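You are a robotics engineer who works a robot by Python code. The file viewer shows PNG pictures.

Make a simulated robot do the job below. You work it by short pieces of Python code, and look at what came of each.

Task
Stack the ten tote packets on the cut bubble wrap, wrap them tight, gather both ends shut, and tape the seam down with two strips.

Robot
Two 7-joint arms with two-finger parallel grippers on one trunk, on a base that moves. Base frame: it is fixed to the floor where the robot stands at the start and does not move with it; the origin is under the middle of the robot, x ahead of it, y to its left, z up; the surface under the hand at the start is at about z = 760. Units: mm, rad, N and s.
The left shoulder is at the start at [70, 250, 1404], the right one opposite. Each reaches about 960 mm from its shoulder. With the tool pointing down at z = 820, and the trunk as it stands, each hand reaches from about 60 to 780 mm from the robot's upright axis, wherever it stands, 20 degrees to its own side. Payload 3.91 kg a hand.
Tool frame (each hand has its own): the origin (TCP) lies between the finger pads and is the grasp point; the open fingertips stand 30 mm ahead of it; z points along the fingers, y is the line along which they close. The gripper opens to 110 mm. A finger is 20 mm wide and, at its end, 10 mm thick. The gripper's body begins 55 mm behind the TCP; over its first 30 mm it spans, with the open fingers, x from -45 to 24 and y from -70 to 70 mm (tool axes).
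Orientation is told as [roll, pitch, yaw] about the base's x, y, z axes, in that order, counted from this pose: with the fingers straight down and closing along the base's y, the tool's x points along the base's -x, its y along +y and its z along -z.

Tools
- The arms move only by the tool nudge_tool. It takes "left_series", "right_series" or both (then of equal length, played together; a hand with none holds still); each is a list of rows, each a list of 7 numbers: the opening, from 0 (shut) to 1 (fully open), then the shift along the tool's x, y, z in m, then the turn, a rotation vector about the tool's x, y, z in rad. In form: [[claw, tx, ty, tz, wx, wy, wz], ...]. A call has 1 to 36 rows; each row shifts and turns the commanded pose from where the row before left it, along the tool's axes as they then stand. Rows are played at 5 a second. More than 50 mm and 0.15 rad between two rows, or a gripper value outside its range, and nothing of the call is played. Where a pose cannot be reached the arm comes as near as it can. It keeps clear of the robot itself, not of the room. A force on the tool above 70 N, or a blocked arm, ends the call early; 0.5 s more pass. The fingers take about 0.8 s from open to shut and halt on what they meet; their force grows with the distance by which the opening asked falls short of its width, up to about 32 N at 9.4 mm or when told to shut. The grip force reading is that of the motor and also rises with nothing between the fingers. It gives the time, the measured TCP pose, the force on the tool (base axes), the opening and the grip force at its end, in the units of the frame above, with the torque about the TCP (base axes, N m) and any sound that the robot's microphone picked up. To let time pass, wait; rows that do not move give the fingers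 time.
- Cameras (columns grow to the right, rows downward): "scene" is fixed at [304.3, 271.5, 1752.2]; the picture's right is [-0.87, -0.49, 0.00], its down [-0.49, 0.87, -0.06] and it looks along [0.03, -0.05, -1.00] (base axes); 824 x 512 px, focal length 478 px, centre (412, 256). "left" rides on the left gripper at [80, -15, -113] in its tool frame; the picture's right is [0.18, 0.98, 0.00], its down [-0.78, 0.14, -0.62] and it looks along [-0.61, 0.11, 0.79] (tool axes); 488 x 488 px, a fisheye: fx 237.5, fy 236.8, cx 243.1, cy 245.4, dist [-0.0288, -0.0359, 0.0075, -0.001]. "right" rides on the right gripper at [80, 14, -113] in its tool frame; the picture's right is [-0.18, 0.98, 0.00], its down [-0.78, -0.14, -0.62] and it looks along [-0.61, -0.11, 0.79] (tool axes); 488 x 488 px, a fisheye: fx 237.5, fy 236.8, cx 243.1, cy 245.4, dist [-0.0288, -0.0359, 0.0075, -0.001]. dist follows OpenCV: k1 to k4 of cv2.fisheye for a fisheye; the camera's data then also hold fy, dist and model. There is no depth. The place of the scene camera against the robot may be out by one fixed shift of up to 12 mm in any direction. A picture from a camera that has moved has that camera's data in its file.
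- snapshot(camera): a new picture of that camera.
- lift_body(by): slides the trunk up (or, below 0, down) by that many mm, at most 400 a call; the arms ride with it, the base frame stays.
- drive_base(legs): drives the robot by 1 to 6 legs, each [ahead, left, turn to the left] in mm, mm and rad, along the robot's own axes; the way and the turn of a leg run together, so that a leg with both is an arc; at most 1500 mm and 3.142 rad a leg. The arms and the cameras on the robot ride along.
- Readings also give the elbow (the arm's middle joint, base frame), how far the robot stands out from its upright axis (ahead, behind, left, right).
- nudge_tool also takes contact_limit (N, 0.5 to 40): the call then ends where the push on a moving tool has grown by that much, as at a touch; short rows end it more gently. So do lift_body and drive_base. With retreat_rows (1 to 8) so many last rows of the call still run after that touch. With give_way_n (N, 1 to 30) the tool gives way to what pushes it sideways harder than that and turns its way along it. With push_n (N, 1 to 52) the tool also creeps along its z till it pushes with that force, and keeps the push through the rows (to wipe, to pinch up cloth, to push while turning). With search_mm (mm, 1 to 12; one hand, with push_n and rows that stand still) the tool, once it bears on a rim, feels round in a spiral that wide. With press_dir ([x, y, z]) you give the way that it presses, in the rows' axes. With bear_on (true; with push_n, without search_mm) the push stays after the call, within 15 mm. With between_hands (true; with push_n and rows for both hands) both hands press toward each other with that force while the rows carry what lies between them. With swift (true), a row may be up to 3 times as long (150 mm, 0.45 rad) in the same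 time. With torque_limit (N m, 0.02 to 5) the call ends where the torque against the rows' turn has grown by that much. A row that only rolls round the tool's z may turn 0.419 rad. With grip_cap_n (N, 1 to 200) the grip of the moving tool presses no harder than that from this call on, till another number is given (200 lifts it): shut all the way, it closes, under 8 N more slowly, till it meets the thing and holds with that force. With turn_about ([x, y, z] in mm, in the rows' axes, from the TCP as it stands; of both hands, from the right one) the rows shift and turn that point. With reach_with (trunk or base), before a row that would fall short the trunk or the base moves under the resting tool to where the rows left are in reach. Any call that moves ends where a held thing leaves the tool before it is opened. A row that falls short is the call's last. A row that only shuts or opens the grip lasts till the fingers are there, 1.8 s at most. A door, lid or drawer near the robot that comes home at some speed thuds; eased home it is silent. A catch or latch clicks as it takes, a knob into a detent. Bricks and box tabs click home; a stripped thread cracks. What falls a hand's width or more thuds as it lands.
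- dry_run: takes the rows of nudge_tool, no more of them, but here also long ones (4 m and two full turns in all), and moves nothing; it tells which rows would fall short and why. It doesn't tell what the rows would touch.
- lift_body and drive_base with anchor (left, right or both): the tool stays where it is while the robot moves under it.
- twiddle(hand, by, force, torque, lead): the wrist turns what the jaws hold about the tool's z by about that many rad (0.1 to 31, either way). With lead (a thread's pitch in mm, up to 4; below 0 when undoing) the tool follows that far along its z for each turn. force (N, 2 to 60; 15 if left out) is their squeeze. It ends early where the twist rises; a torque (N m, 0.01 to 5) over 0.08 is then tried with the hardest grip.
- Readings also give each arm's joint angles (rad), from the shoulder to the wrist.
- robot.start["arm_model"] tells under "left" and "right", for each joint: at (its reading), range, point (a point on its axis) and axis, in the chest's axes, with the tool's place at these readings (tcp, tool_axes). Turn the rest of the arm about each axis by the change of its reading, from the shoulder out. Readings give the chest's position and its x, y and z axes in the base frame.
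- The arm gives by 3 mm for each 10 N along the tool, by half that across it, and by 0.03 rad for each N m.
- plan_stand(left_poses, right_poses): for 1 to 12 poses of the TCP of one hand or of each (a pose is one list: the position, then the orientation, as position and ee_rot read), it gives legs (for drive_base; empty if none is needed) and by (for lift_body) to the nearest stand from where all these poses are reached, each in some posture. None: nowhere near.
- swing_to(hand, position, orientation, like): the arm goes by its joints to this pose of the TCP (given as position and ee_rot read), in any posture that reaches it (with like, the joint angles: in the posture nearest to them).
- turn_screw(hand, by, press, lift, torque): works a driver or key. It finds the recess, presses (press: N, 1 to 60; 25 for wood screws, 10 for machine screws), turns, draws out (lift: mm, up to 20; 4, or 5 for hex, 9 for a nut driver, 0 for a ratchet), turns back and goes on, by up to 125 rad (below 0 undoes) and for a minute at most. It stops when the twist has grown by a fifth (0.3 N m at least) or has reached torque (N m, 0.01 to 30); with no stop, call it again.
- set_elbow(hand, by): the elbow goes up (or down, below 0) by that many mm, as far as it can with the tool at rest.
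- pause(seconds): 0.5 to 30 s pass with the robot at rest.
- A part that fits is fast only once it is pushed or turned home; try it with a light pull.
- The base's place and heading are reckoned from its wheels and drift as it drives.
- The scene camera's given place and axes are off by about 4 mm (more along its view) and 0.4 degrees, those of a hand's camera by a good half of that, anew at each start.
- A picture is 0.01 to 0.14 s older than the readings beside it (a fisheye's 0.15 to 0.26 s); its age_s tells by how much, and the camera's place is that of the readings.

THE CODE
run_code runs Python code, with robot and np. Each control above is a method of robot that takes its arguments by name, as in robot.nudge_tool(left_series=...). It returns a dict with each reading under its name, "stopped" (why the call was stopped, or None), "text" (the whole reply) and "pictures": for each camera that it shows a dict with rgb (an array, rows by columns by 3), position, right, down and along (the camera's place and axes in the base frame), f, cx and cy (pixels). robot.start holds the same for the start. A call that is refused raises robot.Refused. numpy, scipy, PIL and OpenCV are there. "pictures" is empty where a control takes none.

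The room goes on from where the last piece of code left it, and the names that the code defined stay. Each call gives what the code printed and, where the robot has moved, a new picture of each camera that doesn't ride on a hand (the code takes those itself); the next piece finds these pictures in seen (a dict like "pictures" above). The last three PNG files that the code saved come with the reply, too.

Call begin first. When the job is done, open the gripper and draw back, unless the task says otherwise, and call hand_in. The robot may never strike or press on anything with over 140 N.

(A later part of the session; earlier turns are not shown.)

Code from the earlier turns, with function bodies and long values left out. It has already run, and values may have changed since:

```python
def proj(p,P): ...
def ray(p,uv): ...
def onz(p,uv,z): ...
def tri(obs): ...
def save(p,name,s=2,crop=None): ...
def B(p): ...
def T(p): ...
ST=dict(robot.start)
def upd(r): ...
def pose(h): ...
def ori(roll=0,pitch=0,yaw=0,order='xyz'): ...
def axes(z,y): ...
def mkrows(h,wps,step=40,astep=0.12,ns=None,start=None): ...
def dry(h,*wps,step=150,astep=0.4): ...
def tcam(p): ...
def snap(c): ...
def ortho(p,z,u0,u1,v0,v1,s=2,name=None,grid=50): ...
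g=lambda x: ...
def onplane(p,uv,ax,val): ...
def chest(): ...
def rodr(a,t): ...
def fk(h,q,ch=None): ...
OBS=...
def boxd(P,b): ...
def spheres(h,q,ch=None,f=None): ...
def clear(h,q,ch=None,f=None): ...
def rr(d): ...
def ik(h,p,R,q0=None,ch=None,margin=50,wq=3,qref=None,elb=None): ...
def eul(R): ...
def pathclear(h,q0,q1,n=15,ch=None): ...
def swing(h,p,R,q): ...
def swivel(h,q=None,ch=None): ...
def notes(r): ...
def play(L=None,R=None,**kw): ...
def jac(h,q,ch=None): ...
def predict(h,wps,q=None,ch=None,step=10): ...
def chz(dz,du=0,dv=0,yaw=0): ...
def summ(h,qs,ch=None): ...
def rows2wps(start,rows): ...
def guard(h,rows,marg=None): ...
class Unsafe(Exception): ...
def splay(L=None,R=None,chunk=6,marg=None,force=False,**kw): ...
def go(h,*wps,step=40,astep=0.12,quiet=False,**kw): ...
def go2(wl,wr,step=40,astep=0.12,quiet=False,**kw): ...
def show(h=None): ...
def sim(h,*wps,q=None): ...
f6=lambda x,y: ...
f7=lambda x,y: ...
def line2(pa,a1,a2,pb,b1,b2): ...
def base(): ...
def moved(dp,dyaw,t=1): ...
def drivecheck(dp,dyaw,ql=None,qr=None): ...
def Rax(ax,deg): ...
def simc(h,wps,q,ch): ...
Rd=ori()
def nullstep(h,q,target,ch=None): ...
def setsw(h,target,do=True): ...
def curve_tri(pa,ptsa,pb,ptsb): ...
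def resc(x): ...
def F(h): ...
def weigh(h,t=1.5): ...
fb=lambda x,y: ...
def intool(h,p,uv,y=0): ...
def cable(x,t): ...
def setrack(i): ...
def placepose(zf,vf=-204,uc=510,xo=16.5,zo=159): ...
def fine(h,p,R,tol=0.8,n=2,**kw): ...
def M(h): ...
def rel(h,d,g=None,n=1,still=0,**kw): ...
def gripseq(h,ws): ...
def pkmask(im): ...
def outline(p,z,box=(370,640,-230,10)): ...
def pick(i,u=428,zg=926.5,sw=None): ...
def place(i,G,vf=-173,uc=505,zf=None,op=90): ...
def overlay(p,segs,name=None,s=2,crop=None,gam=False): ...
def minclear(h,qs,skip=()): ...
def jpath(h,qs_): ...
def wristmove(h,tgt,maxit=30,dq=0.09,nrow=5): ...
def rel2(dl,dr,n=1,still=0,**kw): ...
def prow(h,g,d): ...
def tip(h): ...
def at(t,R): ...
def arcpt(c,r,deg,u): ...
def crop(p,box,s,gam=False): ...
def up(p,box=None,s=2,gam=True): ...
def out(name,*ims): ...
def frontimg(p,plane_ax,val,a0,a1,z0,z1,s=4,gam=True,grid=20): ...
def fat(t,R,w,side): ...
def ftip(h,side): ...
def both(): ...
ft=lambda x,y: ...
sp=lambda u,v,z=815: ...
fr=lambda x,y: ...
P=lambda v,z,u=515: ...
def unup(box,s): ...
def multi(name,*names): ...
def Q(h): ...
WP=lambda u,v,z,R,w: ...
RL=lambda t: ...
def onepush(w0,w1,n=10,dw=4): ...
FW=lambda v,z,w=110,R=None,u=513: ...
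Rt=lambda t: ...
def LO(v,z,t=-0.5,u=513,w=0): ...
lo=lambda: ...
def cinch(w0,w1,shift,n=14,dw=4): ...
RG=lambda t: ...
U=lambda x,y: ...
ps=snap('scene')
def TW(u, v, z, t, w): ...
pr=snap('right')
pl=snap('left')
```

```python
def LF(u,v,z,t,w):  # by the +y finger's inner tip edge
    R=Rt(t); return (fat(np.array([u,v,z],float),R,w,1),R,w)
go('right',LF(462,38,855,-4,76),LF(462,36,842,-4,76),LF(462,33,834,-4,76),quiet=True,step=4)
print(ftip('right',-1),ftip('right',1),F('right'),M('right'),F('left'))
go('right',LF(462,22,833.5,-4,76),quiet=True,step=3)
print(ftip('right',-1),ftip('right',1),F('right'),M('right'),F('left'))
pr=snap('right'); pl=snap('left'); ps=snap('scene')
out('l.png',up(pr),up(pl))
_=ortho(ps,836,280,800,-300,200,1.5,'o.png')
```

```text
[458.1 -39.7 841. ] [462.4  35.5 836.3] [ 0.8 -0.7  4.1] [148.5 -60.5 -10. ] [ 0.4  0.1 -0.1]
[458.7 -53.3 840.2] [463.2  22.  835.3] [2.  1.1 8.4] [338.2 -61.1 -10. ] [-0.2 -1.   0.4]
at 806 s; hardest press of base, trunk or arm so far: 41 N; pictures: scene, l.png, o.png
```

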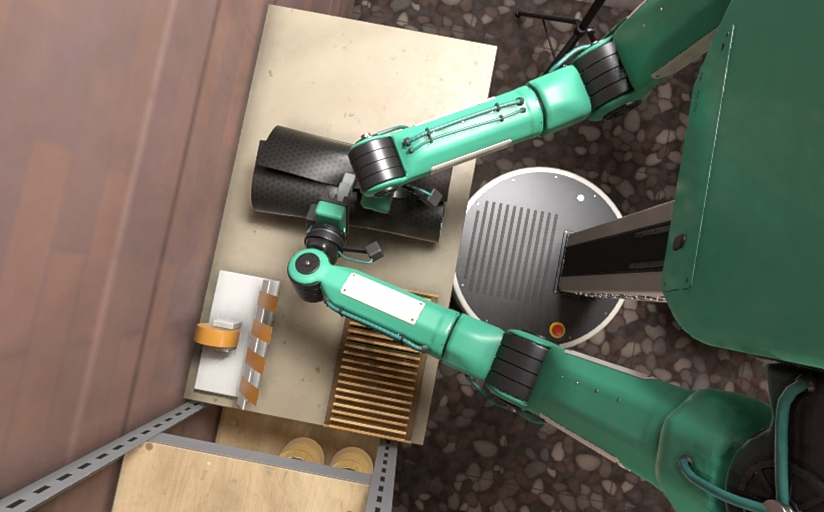

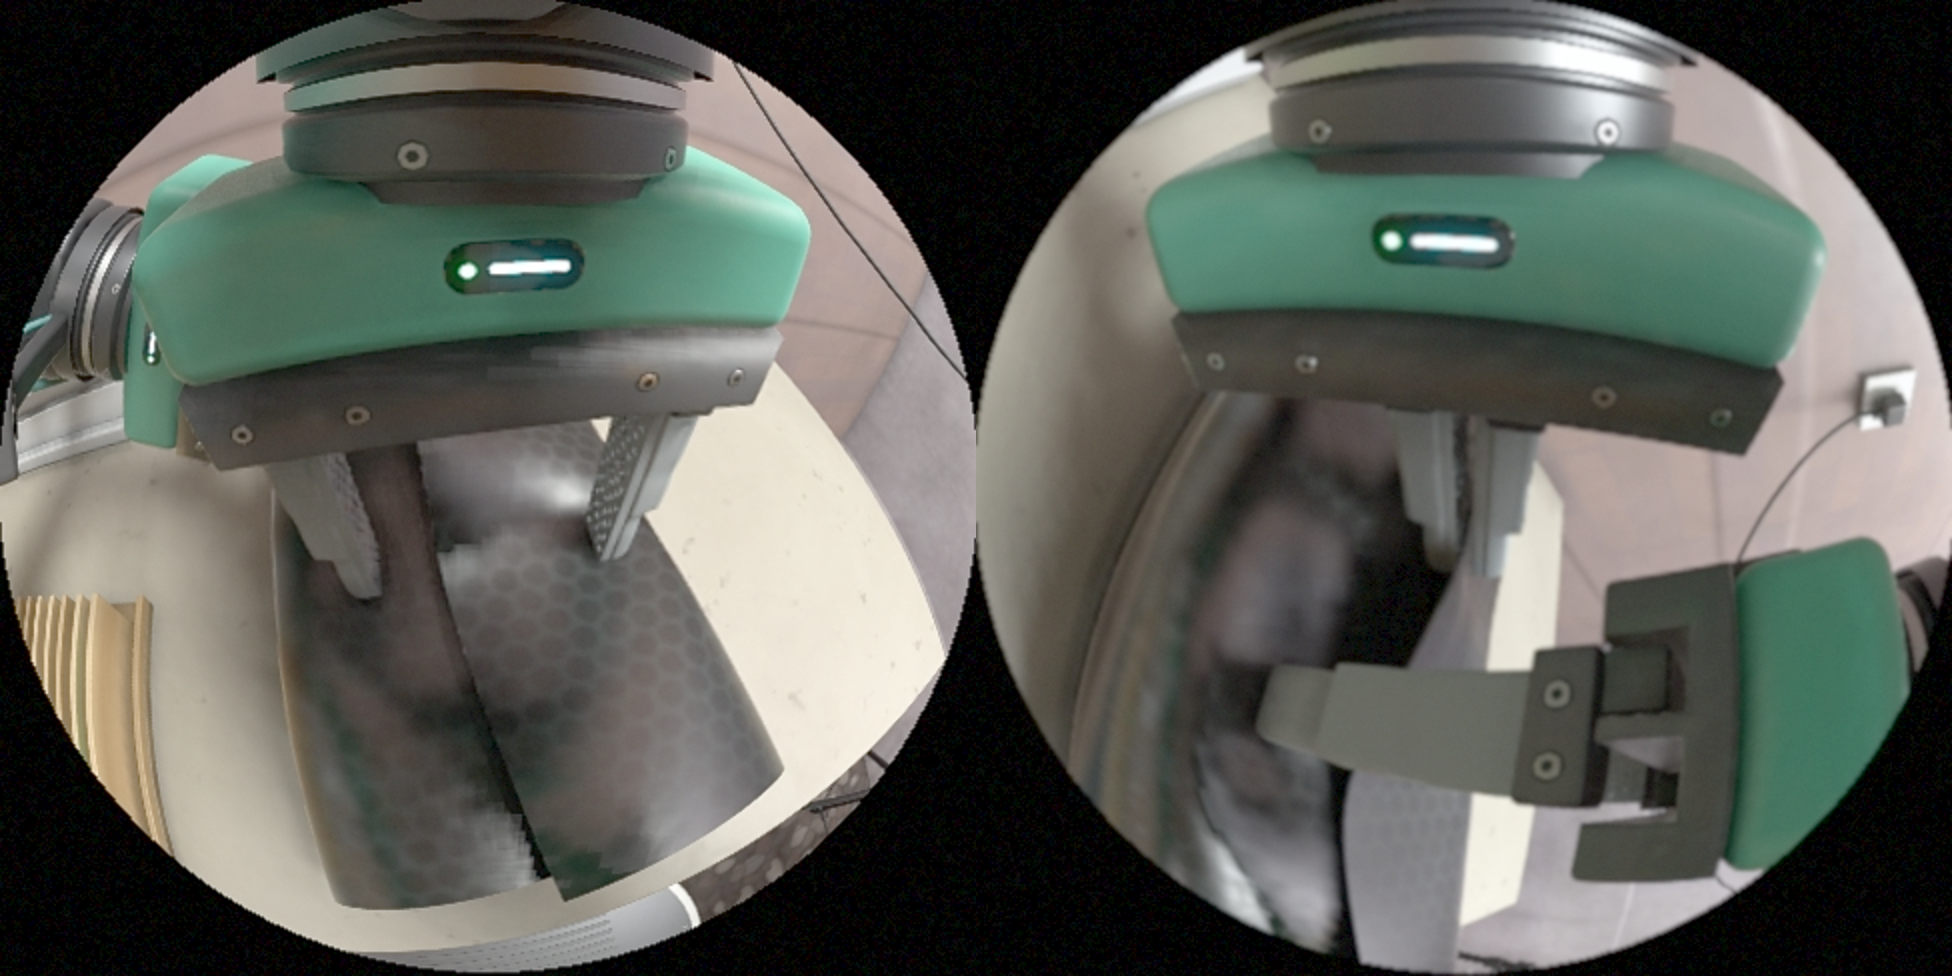

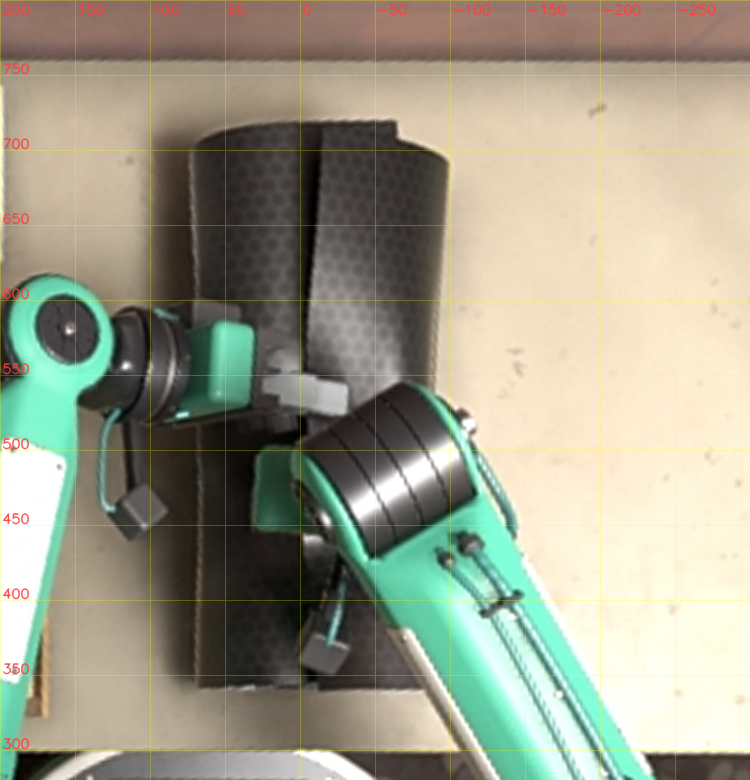

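```python
for v,z in [(-12,852),(-8,850)]:
    go('left',WP(533,v,z,RG(62),0),quiet=True,step=2)
    print(tip('left'),F('left'),ST['left_width'],F('right'))
pr=snap('right'); pl=snap('left'); ps=snap('scene')
out('l.png',up(pr),up(pl))
_=ortho(ps,836,280,800,-300,200,1.5,'o.png')
```

```text
[533.4 -12.  852.9] [ 1.  -2.8  0.1] 3.4 [1.7 1.  7.2]
[533.6  -8.4 849.4] [ 0.3 -1.8 -1. ] 3.4 [1.4 0.7 6.9]
at 810 s; hardest press of base, trunk or arm so far: 41 N; pictures: scene, l.png, o.png
```

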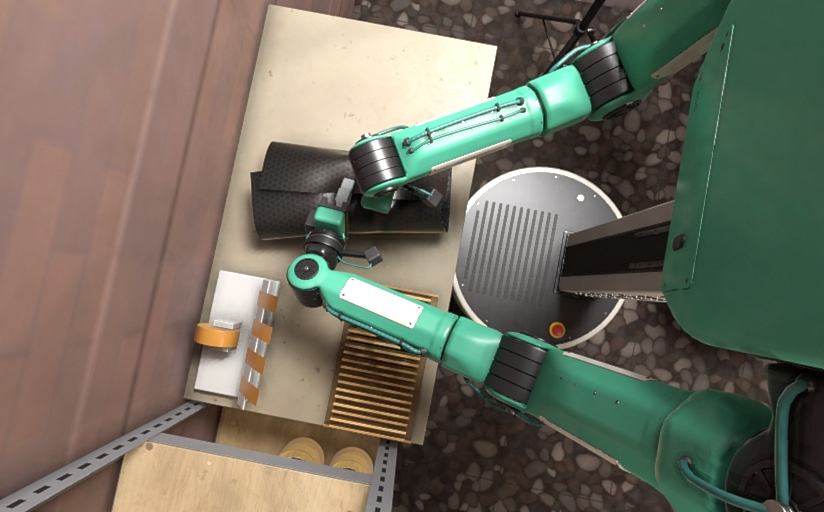

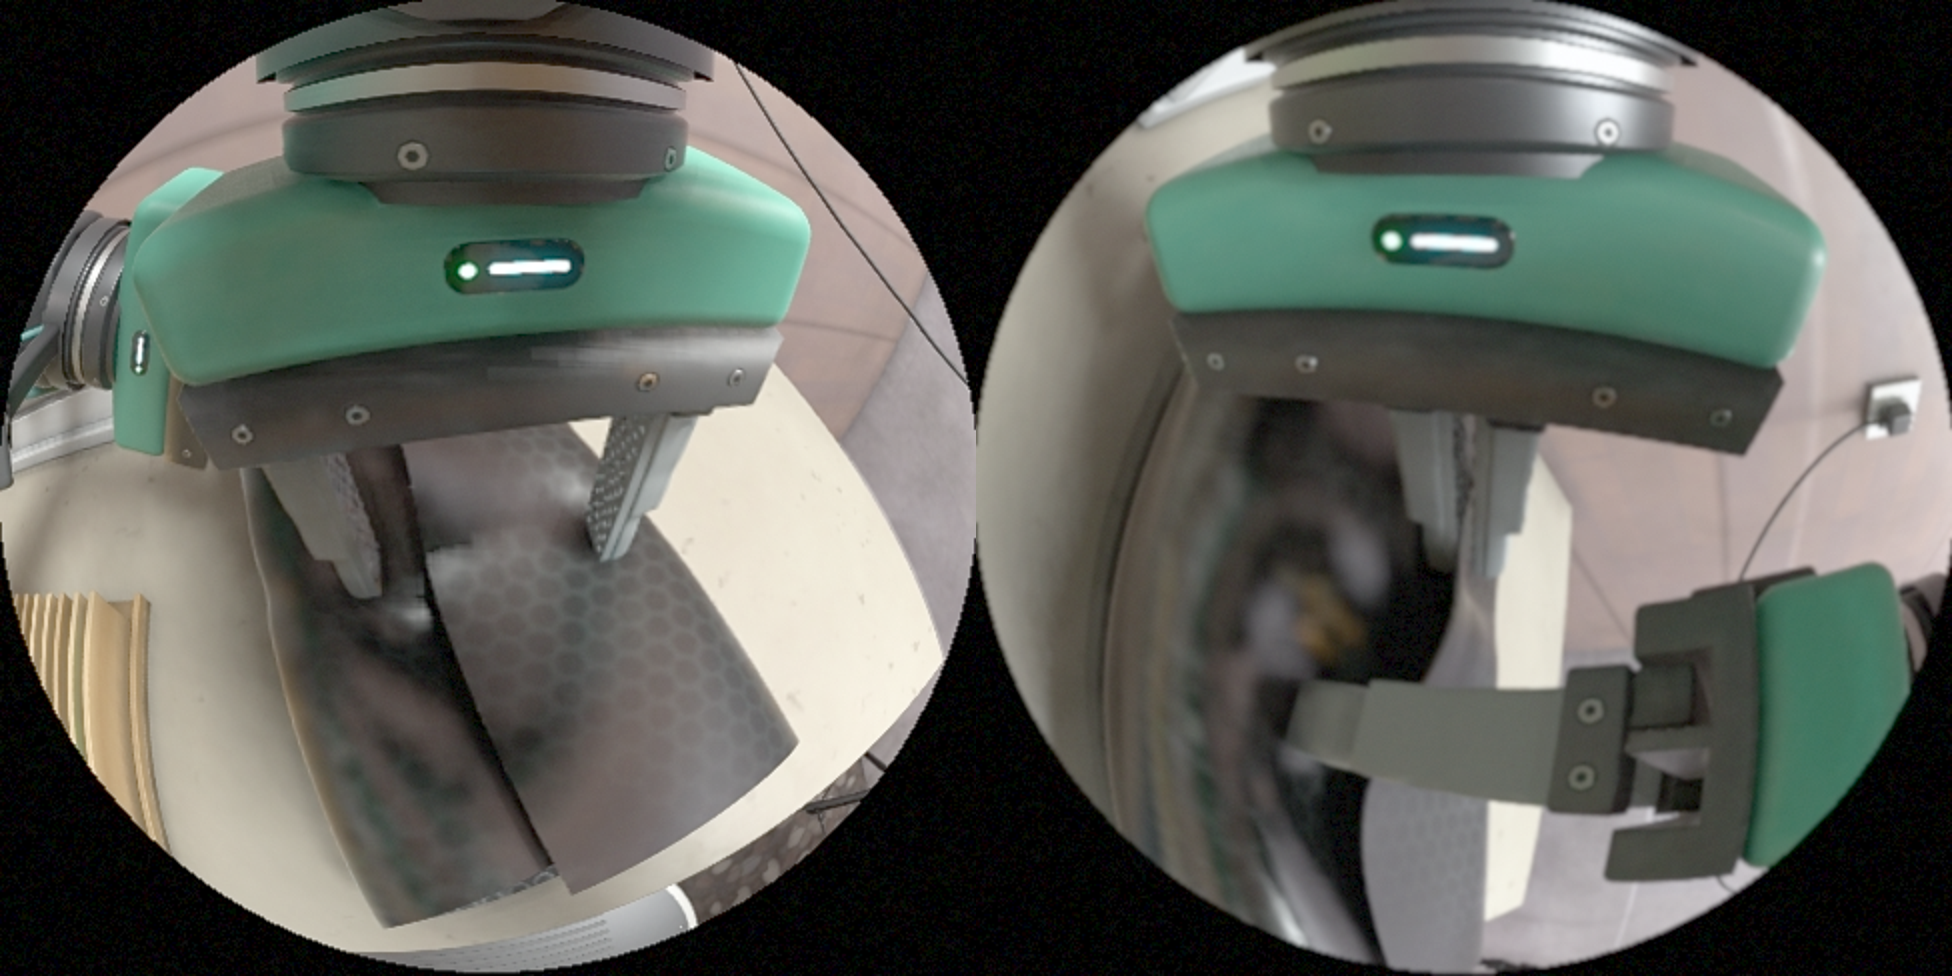

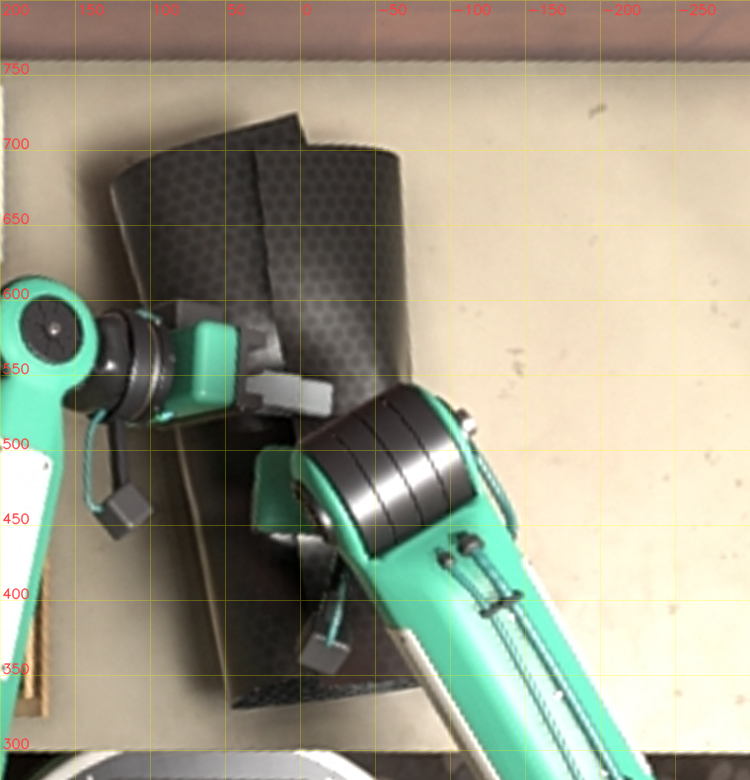

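```python
p,R=pose('right')
go('right',(p+np.array([0,0,18]),R,76),(p+np.array([0,-10,45]),R,76),TW(450,-150,925,8,76),quiet=True,step=15)
pr=snap('right'); pl=snap('left'); ps=snap('scene')
out('l.png',up(pr),up(pl))
_=ortho(ps,836,280,800,-300,200,1.5,'o.png')
print(F('left'))
```

```text
[-0.1 -0.4 -0.3]
at 817 s; hardest press of base, trunk or arm so far: 41 N; pictures: scene, l.png, o.png
```

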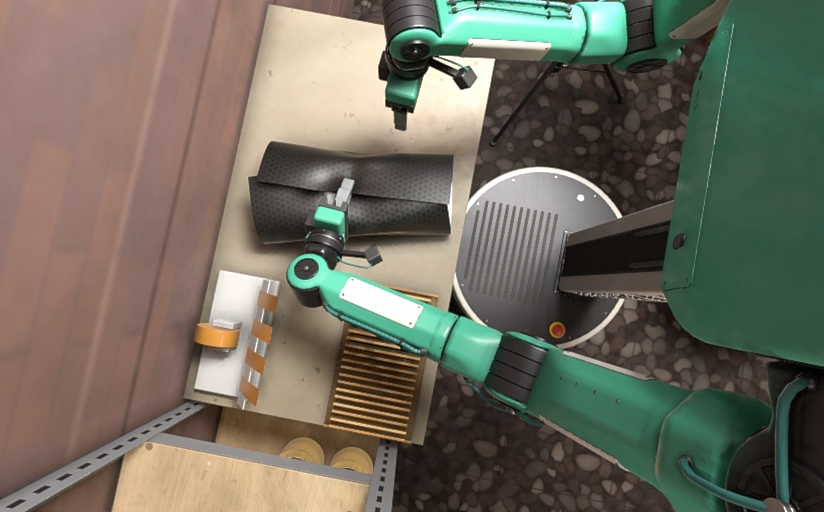

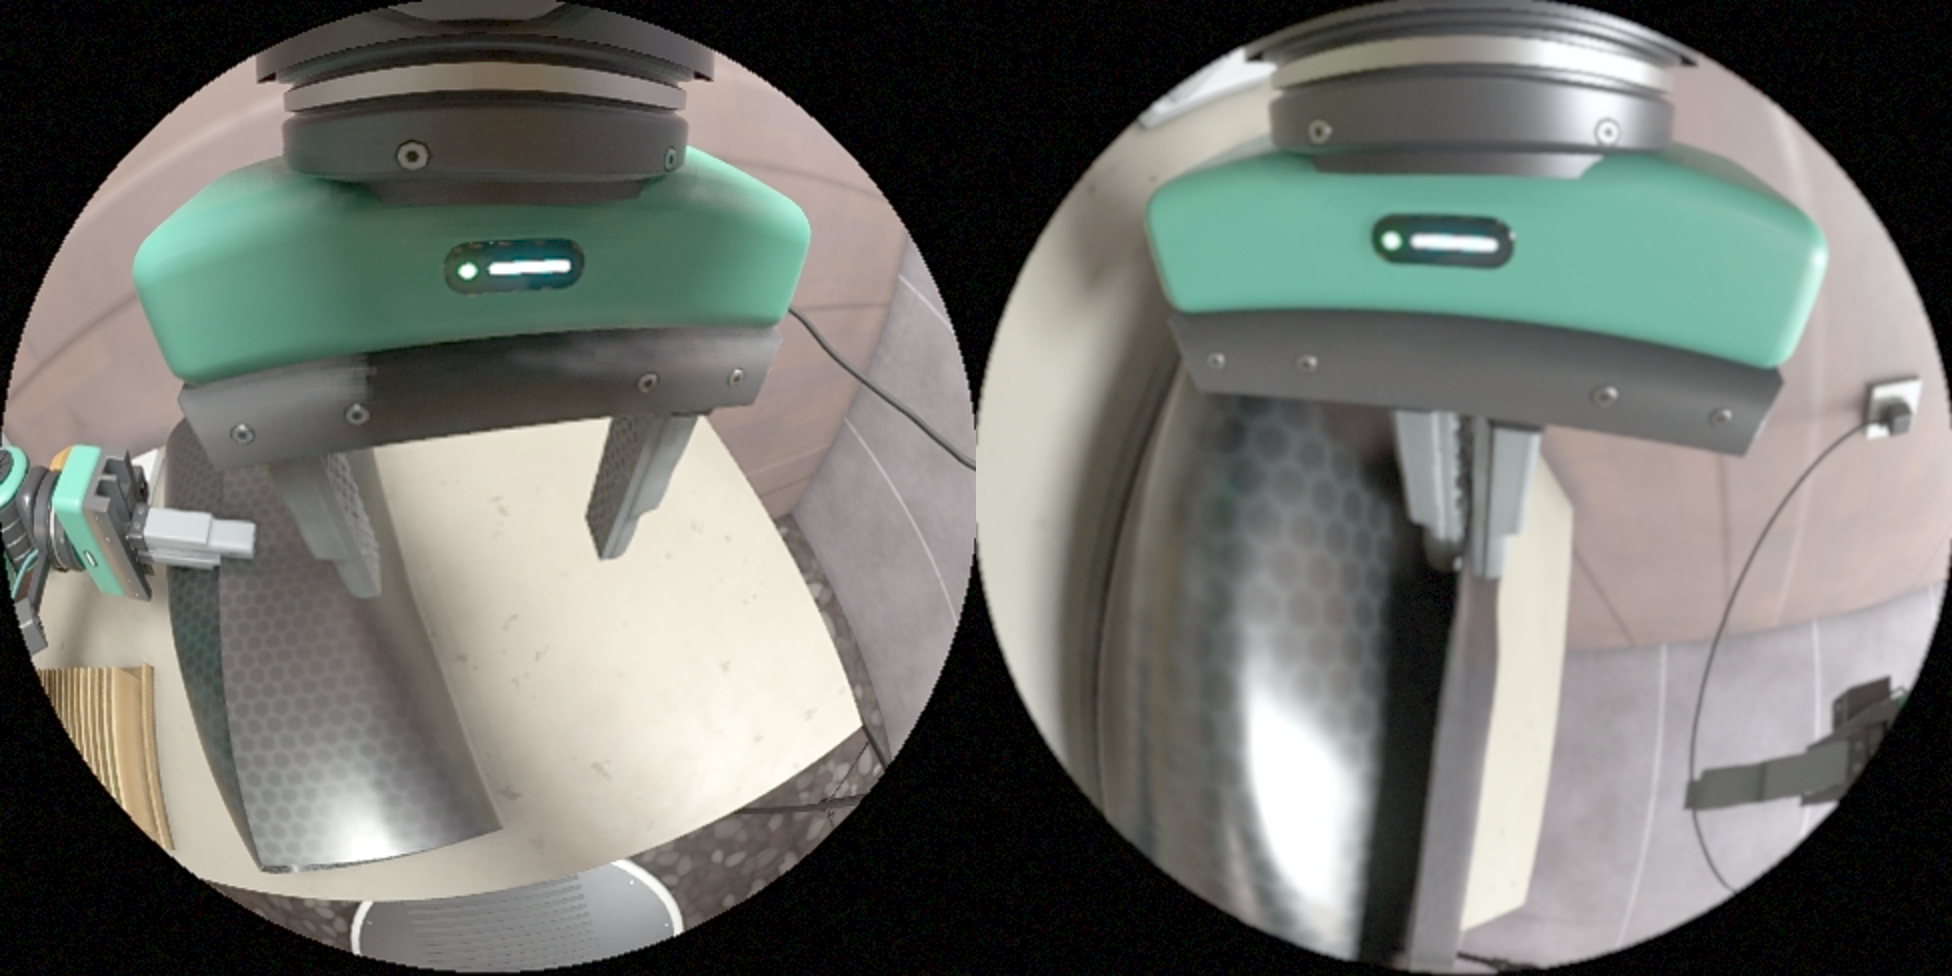

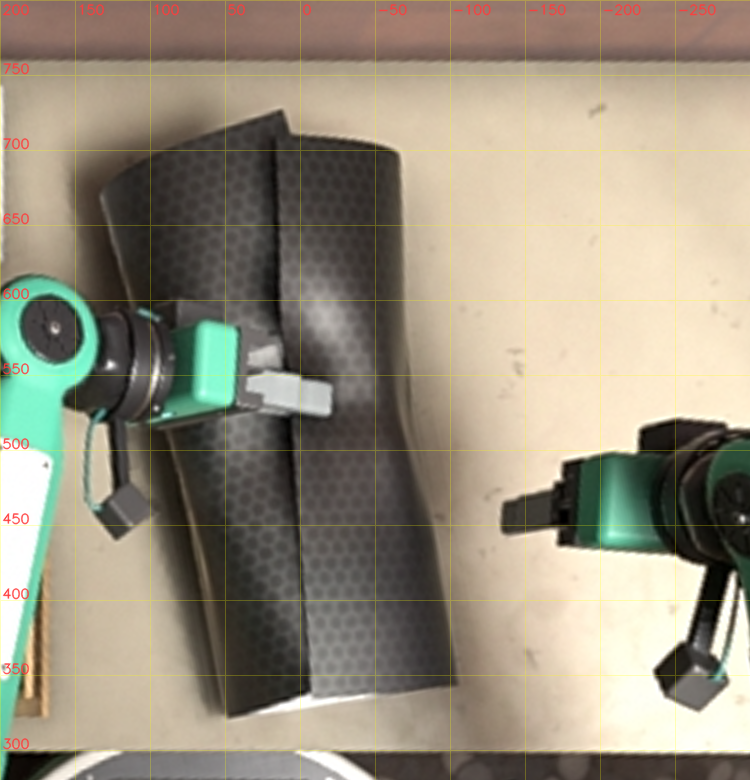

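```python
RGy=lambda t,yaw: Rax('z',yaw)@Rax('x',-t)@Rd
sim('left',WP(535,-9,852,RGy(62,12),0))
go('left',WP(535,-9,853,RGy(62,12),0),quiet=True,step=3,astep=0.04)
print(tip('left'),F('left'),ST['left_width'])
pr=snap('right'); pl=snap('left'); ps=snap('scene')
out('l.png',up(pr),up(pl))
_=ortho(ps,836,280,800,-300,200,1.5,'o.png')
```

```text
left {'rack': 66, 'divid': 66, 'tape': 42} lim [1.28, 0.38, 2.35, 1.05, 1.68, 0.67, 2.85] q [0.13, -0.02, -0.15, 1.24, 1.12, -1.16, -0.02] elb [ 140.5  236.3 1049.6] 0.0
[535.3 -10.5 853.1] [-0.5  0.4 -1.2] 3.4
at 820 s; hardest press of base, trunk or arm so far: 41 N; pictures: scene, l.png, o.png
```

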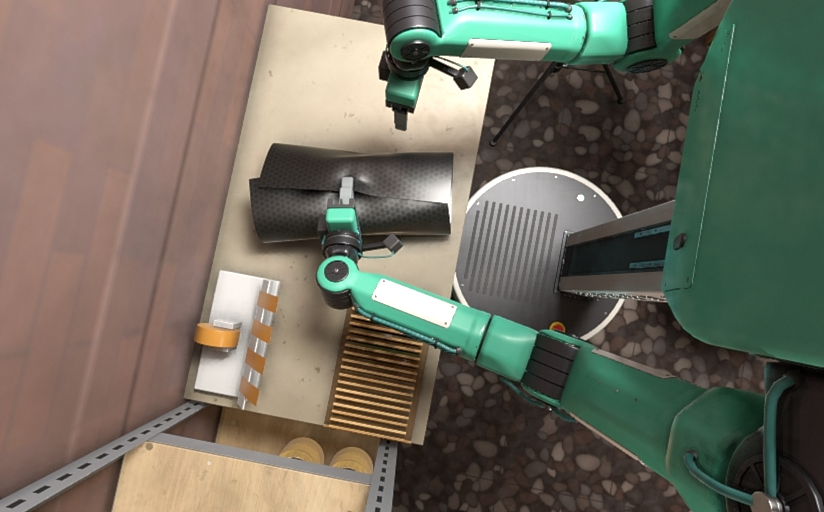

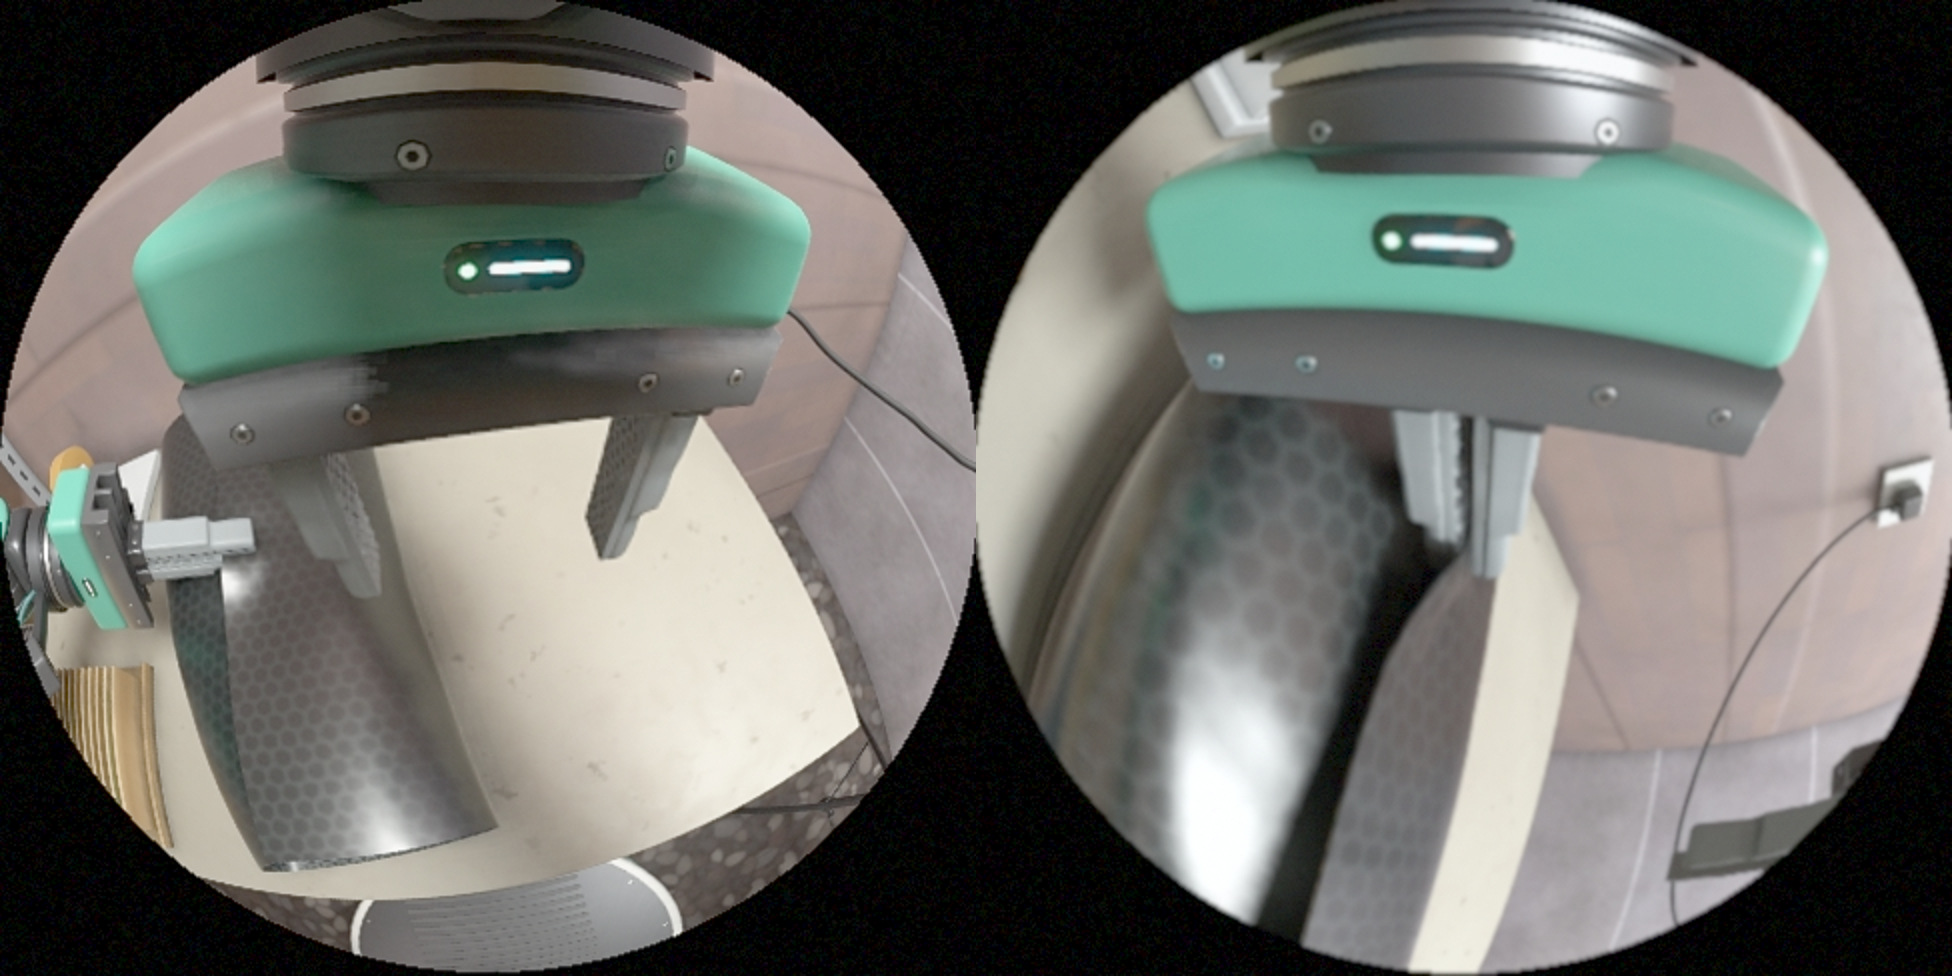

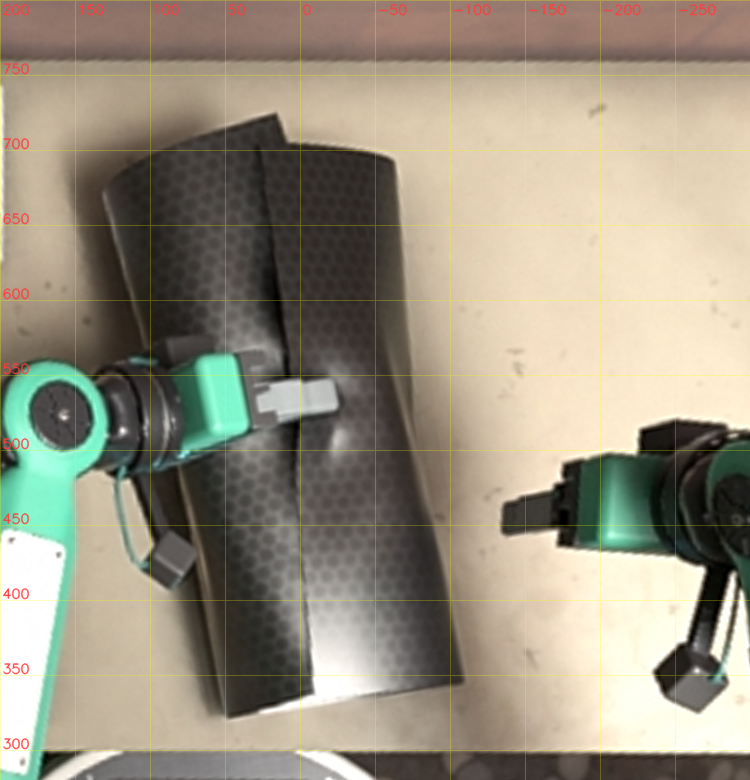

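```python
show('right'); print(OBS['soft'],OBS['soft2'])
for R_,p_ in [(ori(0,0,5),(280,-90,830)),(ori(0,10,5),(270,-90,800)),(ori(0,-10,10),(300,-90,860))]:
    sim('right',(np.array([400,-110,950.]),ori(0,0,0),76),(np.array([p_[0],p_[1],930.]),R_,76),(np.array(p_,float),R_,76))
```

```text
right p [ 446.8 -152.7  952.9] z [0.01, 0.13, -0.99] y [0.06, 0.99, 0.13] F [-0.5 -0.5 -0.6] w 75.6 gf 0.0 elb [ 103.7 -285.1 1047.2] sw 7.5 q [0.03, 0.1, -0.28, 1.88, 0.23, -1.83, 0.4] {'soft': 56}
([-700, -1200, 780], [50, -400, 1550]) ([-700, -1200, 780], [-80, -330, 1550])
right {'soft': 30, 'soft2': -8} lim [0.87, 0.48, 1.97, 0.41, 2.63, 0.12, 2.49] q [-0.28, 0.15, -0.59, 1.84, -0.03, -1.53, 0.52] elb [ -23.2 -299.8 1056.6] -3.3
right {'soft': 46, 'soft2': 13} lim [0.91, 0.48, 2.01, 0.46, 2.63, 0.05, 2.51] q [-0.23, 0.11, -0.55, 1.7, 0.05, -1.61, 0.47] elb [  -5.5 -282.3 1051.1] -3.5
right {'soft': 8, 'soft2': -15} lim [0.87, 0.48, 1.94, 0.4, 2.63, 0.12, 2.52] q [-0.28, 0.21, -0.63, 1.94, -0.09, -1.43, 0.49] elb [ -25.7 -321.9 1060.7] -0.4
at 820 s; hardest press of base, trunk or arm so far: 41 N; pictures: none, as the robot has not moved
```

```python
go('right',TW(420,-215,925,12,100),quiet=True); show('right')
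wps=[WP(537,-30,872,RGy(55,9),0),WP(541,-65,890,RGy(42,8),0),WP(545,-105,892,RGy(28,7),0),WP(549,-140,878,RGy(20,7),0)]
sim('left',*wps)
go('left',*wps,quiet=True,step=10)
print(tip('left'),F('left'),ST['left_width'])
pr=snap('right'); pl=snap('left'); ps=snap('scene')
out('l.png',up(pr),up(pl))
ortho(pl,831,380,680,-160,0,2.5,'a.png',20); ortho(pl,764,380,680,-160,0,2.5,'b.png',20); ortho(ps,831,300,740,-220,160,1.7,'c.png'); multi('abc.png','a.png','b.png','c.png')
```

```text
Traceback (most recent call last):
  File "code172", line 2, in <module>
    go('right',TW(420,-215,925,12,100),quiet=True); show('right')
    ~~^^^^^^^^^^^^^^^^^^^^^^^^^^^^^^^^^^^^^^^^^^^^
  File "code17", line 39, in go
    r=splay(L=rows,**kw) if h=='left' else splay(R=rows,**kw)
                                           ~~~~~^^^^^^^^^^^^^
  File "code17", line 32, in splay
    if bad: raise Unsafe(f'{h} at row {i}/{n}: {bad}')
            ^^^^^^^^^^^^^^^^^^^^^^^^^^^^^^^^^^^^^^^^^^
Unsafe: right at row 0/2: {'soft': 6}
at 820 s; hardest press of base, trunk or arm so far: 41 N; pictures: none, as the robot has not moved
```

```python
RRy=lambda yaw,t=0: Rax('z',yaw)@Rax('x',t)@ori(0,0,90)
sim('right',(np.array([530,-150,930.]),Rt(5),76),(np.array([540,-150,920.]),RRy(7),100))
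```

```text
right {'soft': 56, 'soft2': 90, 'cable': 86} lim [1.18, 0.47, 1.81, 0.63, 2.31, 0.17, 1.99] q [0.45, 0.35, -0.76, 1.52, 0.55, -1.63, -1.01] elb [ 245.6 -374.8 1106.3] 39.2
at 820 s; hardest press of base, trunk or arm so far: 41 N; pictures: none, as the robot has not moved
```

```python
go('right',(np.array([530,-150,930.]),Rt(5),76),(np.array([540,-150,920.]),RRy(7),100),quiet=True); show('right')
notes(upd(robot.set_elbow(hand='right',by=-60))); show('right')
pr=snap('right'); out('r.png',up(pr))
```

```text
right p [ 541.8 -151.2  920.7] z [-0.0, -0.0, -1.0] y [-0.99, -0.12, 0.0] F [ 0.1 -0.4  0.4] w 99.5 gf 0.1 elb [ 244.4 -379.5 1106. ] sw 39.9 q [0.45, 0.36, -0.77, 1.53, 0.56, -1.63, -1.0] {'soft': 56}
right p [ 541.2 -150.7  919.8] z [-0.0, 0.0, -1.0] y [-0.99, -0.12, 0.0] F [0.5 0.6 0. ] w 99.5 gf 0.0 elb [ 192.6 -267.5 1061.3] sw 9.5 q [0.26, 0.06, -0.33, 1.53, 0.14, -1.76, -1.36] {'soft': 73}
at 827 s; hardest press of base, trunk or arm so far: 41 N; pictures: scene, r.png
```

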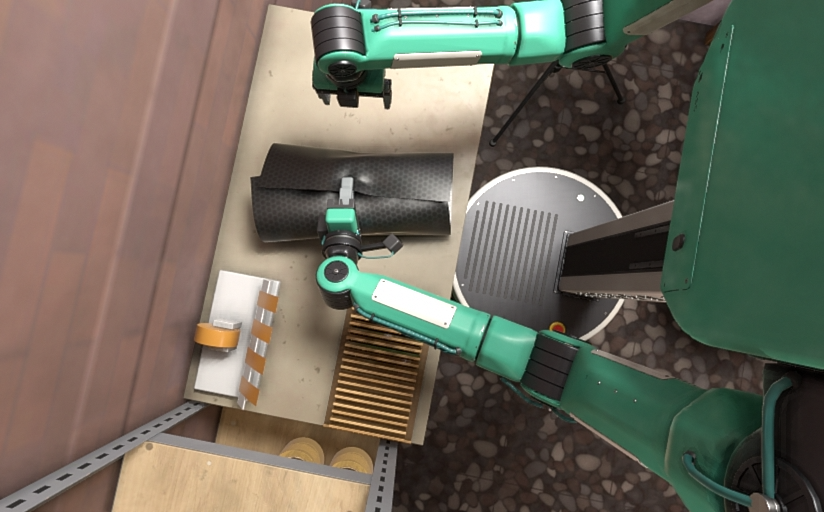

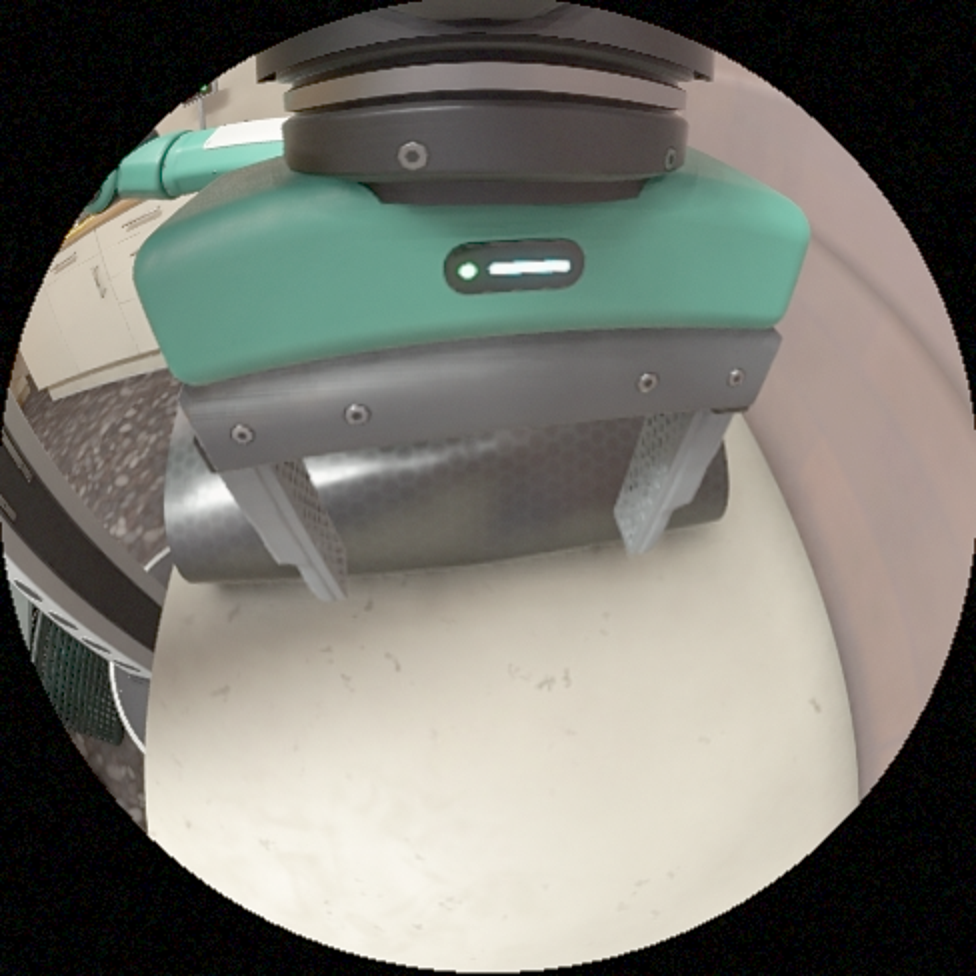

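```python
for R_,p_ in [(ori(0,0,5),(275,-70,815)),(ori(0,-10,7),(290,-70,830)),(ori(0,-20,7),(290,-60,860))]:
    sim('right',(np.array([500,-150,930.]),ori(0,0,0),110),(np.array([400,-130,930.]),ori(0,0,0),110),(np.array([p_[0],p_[1],920.]),R_,110),(np.array(p_,float),R_,110))
```

```text
right {'soft': 73, 'soft2': 84} lim [0.64, 0.01, 2.24, 0.45, 2.39, 0.22, 1.64] q [-0.46, -0.34, -0.18, 1.78, -0.39, -1.37, 0.01] elb [ -80.8 -114.2 1098.4] -45.0
right {'soft': 73, 'soft2': 77} lim [0.6, 0.03, 2.24, 0.43, 2.43, 0.22, 1.64] q [-0.51, -0.3, -0.22, 1.84, -0.38, -1.21, 0.01] elb [ -99.4 -127.1 1102.2] -44.5
right {'soft': 73, 'soft2': 69} lim [0.52, 0.03, 2.23, 0.42, 2.42, 0.22, 1.64] q [-0.6, -0.28, -0.29, 1.93, -0.41, -1.06, 0.04] elb [-130.5 -133.7 1117.1] -48.5
at 827 s; hardest press of base, trunk or arm so far: 41 N; pictures: none, as the robot has not moved
```

```python
go('right',(np.array([520,-150,930.]),ori(0,0,50),110),quiet=True)
go('right',(np.array([500,-150,930.]),ori(0,0,0),110),quiet=True); show('right')
go('right',(np.array([400,-130,930.]),ori(0,0,0),110),quiet=True); show('right')
go('right',(np.array([340,-100,925.]),ori(0,-5,4),110),quiet=True); show('right')
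go('right',(np.array([288,-70,915.]),ori(0,-10,7),110),quiet=True); show('right')
go('right',(np.array([285,-65,830.]),ori(0,-10,7),110),quiet=True); show('right')
pr=snap('right'); out('r.png',up(pr))
```

```text
right p [ 498.7 -148.8  930.4] z [0.0, -0.0, -1.0] y [-0.01, 1.0, -0.0] F [-0.4 -0.4  1. ] w 109.5 gf 0.1 elb [ 134.7 -181.9 1054. ] sw -11.6 q [0.11, -0.17, -0.09, 1.68, -0.17, -1.8, 0.07] {'soft': 71}
right p [ 402.7 -131.1  932. ] z [-0.0, -0.0, -1.0] y [0.0, 1.0, -0.0] F [ 0.2  0.3 -0.7] w 109.5 gf 0.0 elb [  43.7 -193.7 1047.5] sw -12.1 q [-0.12, -0.13, -0.22, 1.92, -0.16, -1.83, 0.17] {'soft': 71}
right p [337.5 -97.  924.4] z [0.08, 0.01, -1.0] y [-0.06, 1.0, 0.0] F [0.  0.  0.1] w 109.5 gf 0.1 elb [ -31.6 -197.6 1059.5] sw -18.2 q [-0.31, -0.12, -0.35, 2.04, -0.22, -1.68, 0.19] {'soft': 71, 'soft2': 66}
right p [287.7 -72.3 915.3] z [0.18, 0.02, -0.98] y [-0.13, 0.99, -0.0] F [ 0.9 -0.   0.7] w 109.5 gf 0.0 elb [ -89.3 -212.6 1079.5] sw -25.7 q [-0.46, -0.08, -0.46, 2.09, -0.31, -1.52, 0.23] {'soft': 71, 'soft2': 39}
right p [286.  -64.6 829.4] z [0.17, 0.02, -0.98] y [-0.12, 0.99, 0.0] F [ 0.7 -0.5  0.3] w 109.5 gf 0.0 elb [ -83.4 -217.2 1074.5] sw -27.1 q [-0.44, -0.07, -0.43, 1.84, -0.28, -1.3, 0.29] {'soft': 71, 'soft2': 38}
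at 838 s; hardest press of base, trunk or arm so far: 41 N; pictures: scene, r.png
```

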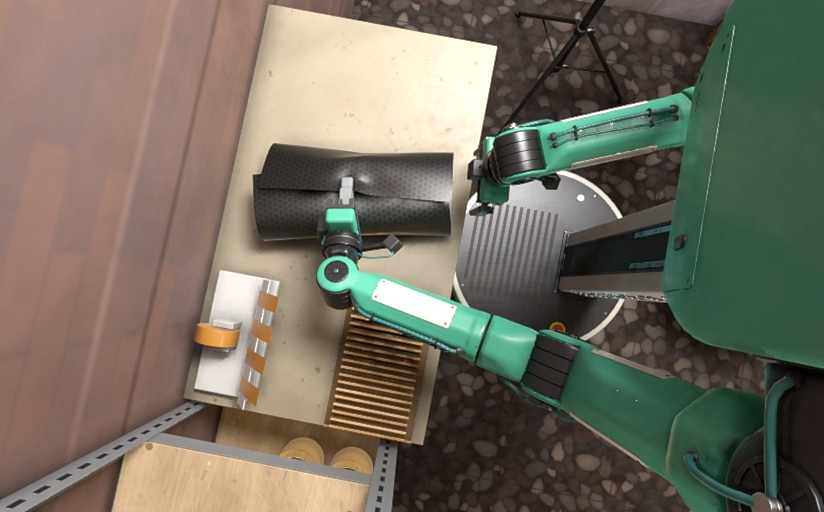

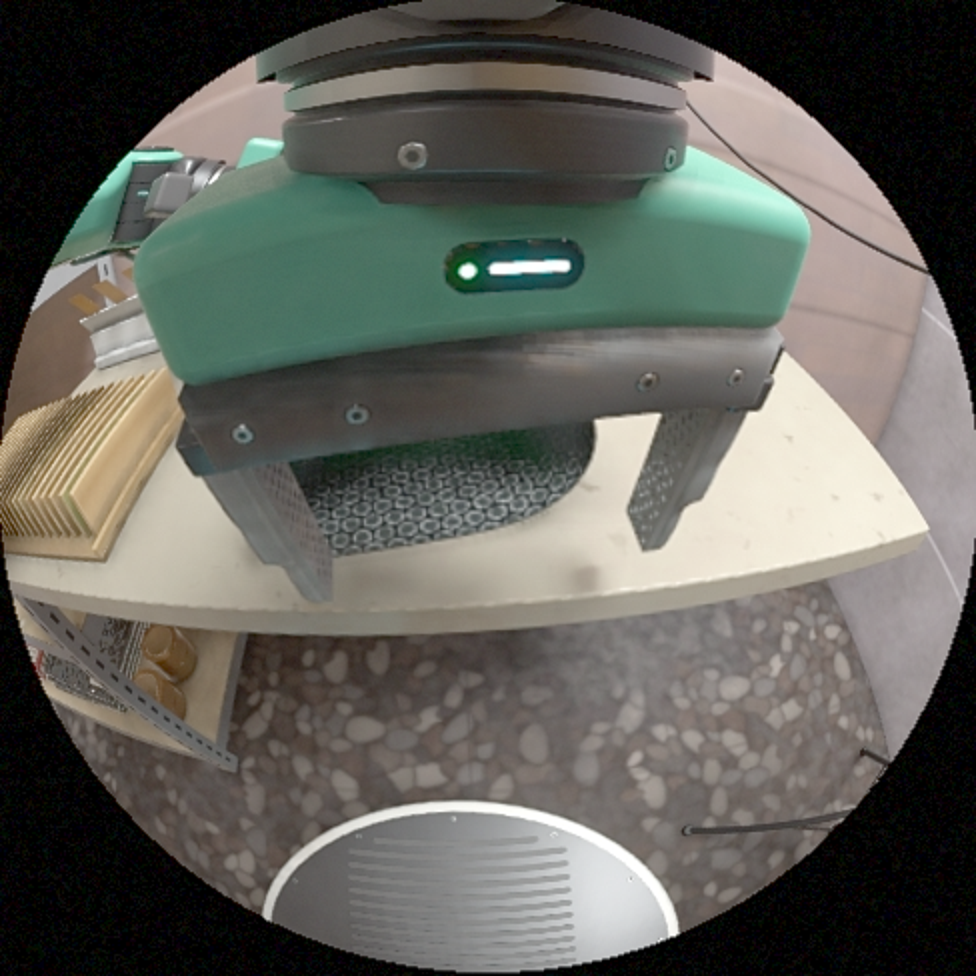

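```python
go('right',(np.array([288,-70,915.]),ori(0,-10,7),110),quiet=True); show('right')
go('right',(np.array([340,-100,925.]),ori(0,-5,4),110),quiet=True)
go('right',(np.array([420,-130,930.]),ori(0,0,0),110),quiet=True)
go('right',(np.array([520,-150,930.]),ori(0,0,0),110),quiet=True); show('right')
go('right',(np.array([535,-150,900.]),RRy(7),100),quiet=True); show('right')
ps=snap('scene'); _=ortho(ps,810,280,800,-300,200,1.5,'o.png')
```

```text
right p [288.2 -69.5 912.9] z [0.17, 0.02, -0.98] y [-0.12, 0.99, 0.0] F [-0.8 -1.3 -0.3] w 109.5 gf 0.1 elb [ -90.2 -203.8 1079.7] sw -26.2 q [-0.46, -0.09, -0.46, 2.08, -0.3, -1.51, 0.23] {'soft': 71, 'soft2': 42}
right p [ 518.  -148.7  930.2] z [0.0, 0.0, -1.0] y [-0.0, 1.0, 0.0] F [ 0.6 -1.  -0.3] w 109.5 gf 0.2 elb [ 153.3 -196.6 1056.9] sw -7.5 q [0.16, -0.13, -0.13, 1.63, -0.11, -1.8, 0.12] {'soft': 71}
right p [ 535.4 -151.2  900. ] z [0.01, -0.0, -1.0] y [-0.99, -0.12, -0.0] F [ 0.3 -0.3  0.2] w 99.5 gf 0.1 elb [ 209.7 -328.5 1075.1] sw 25.5 q [0.32, 0.23, -0.56, 1.51, 0.35, -1.66, -1.17] {'soft': 63}
at 846 s; hardest press of base, trunk or arm so far: 41 N; pictures: scene, o.png
```

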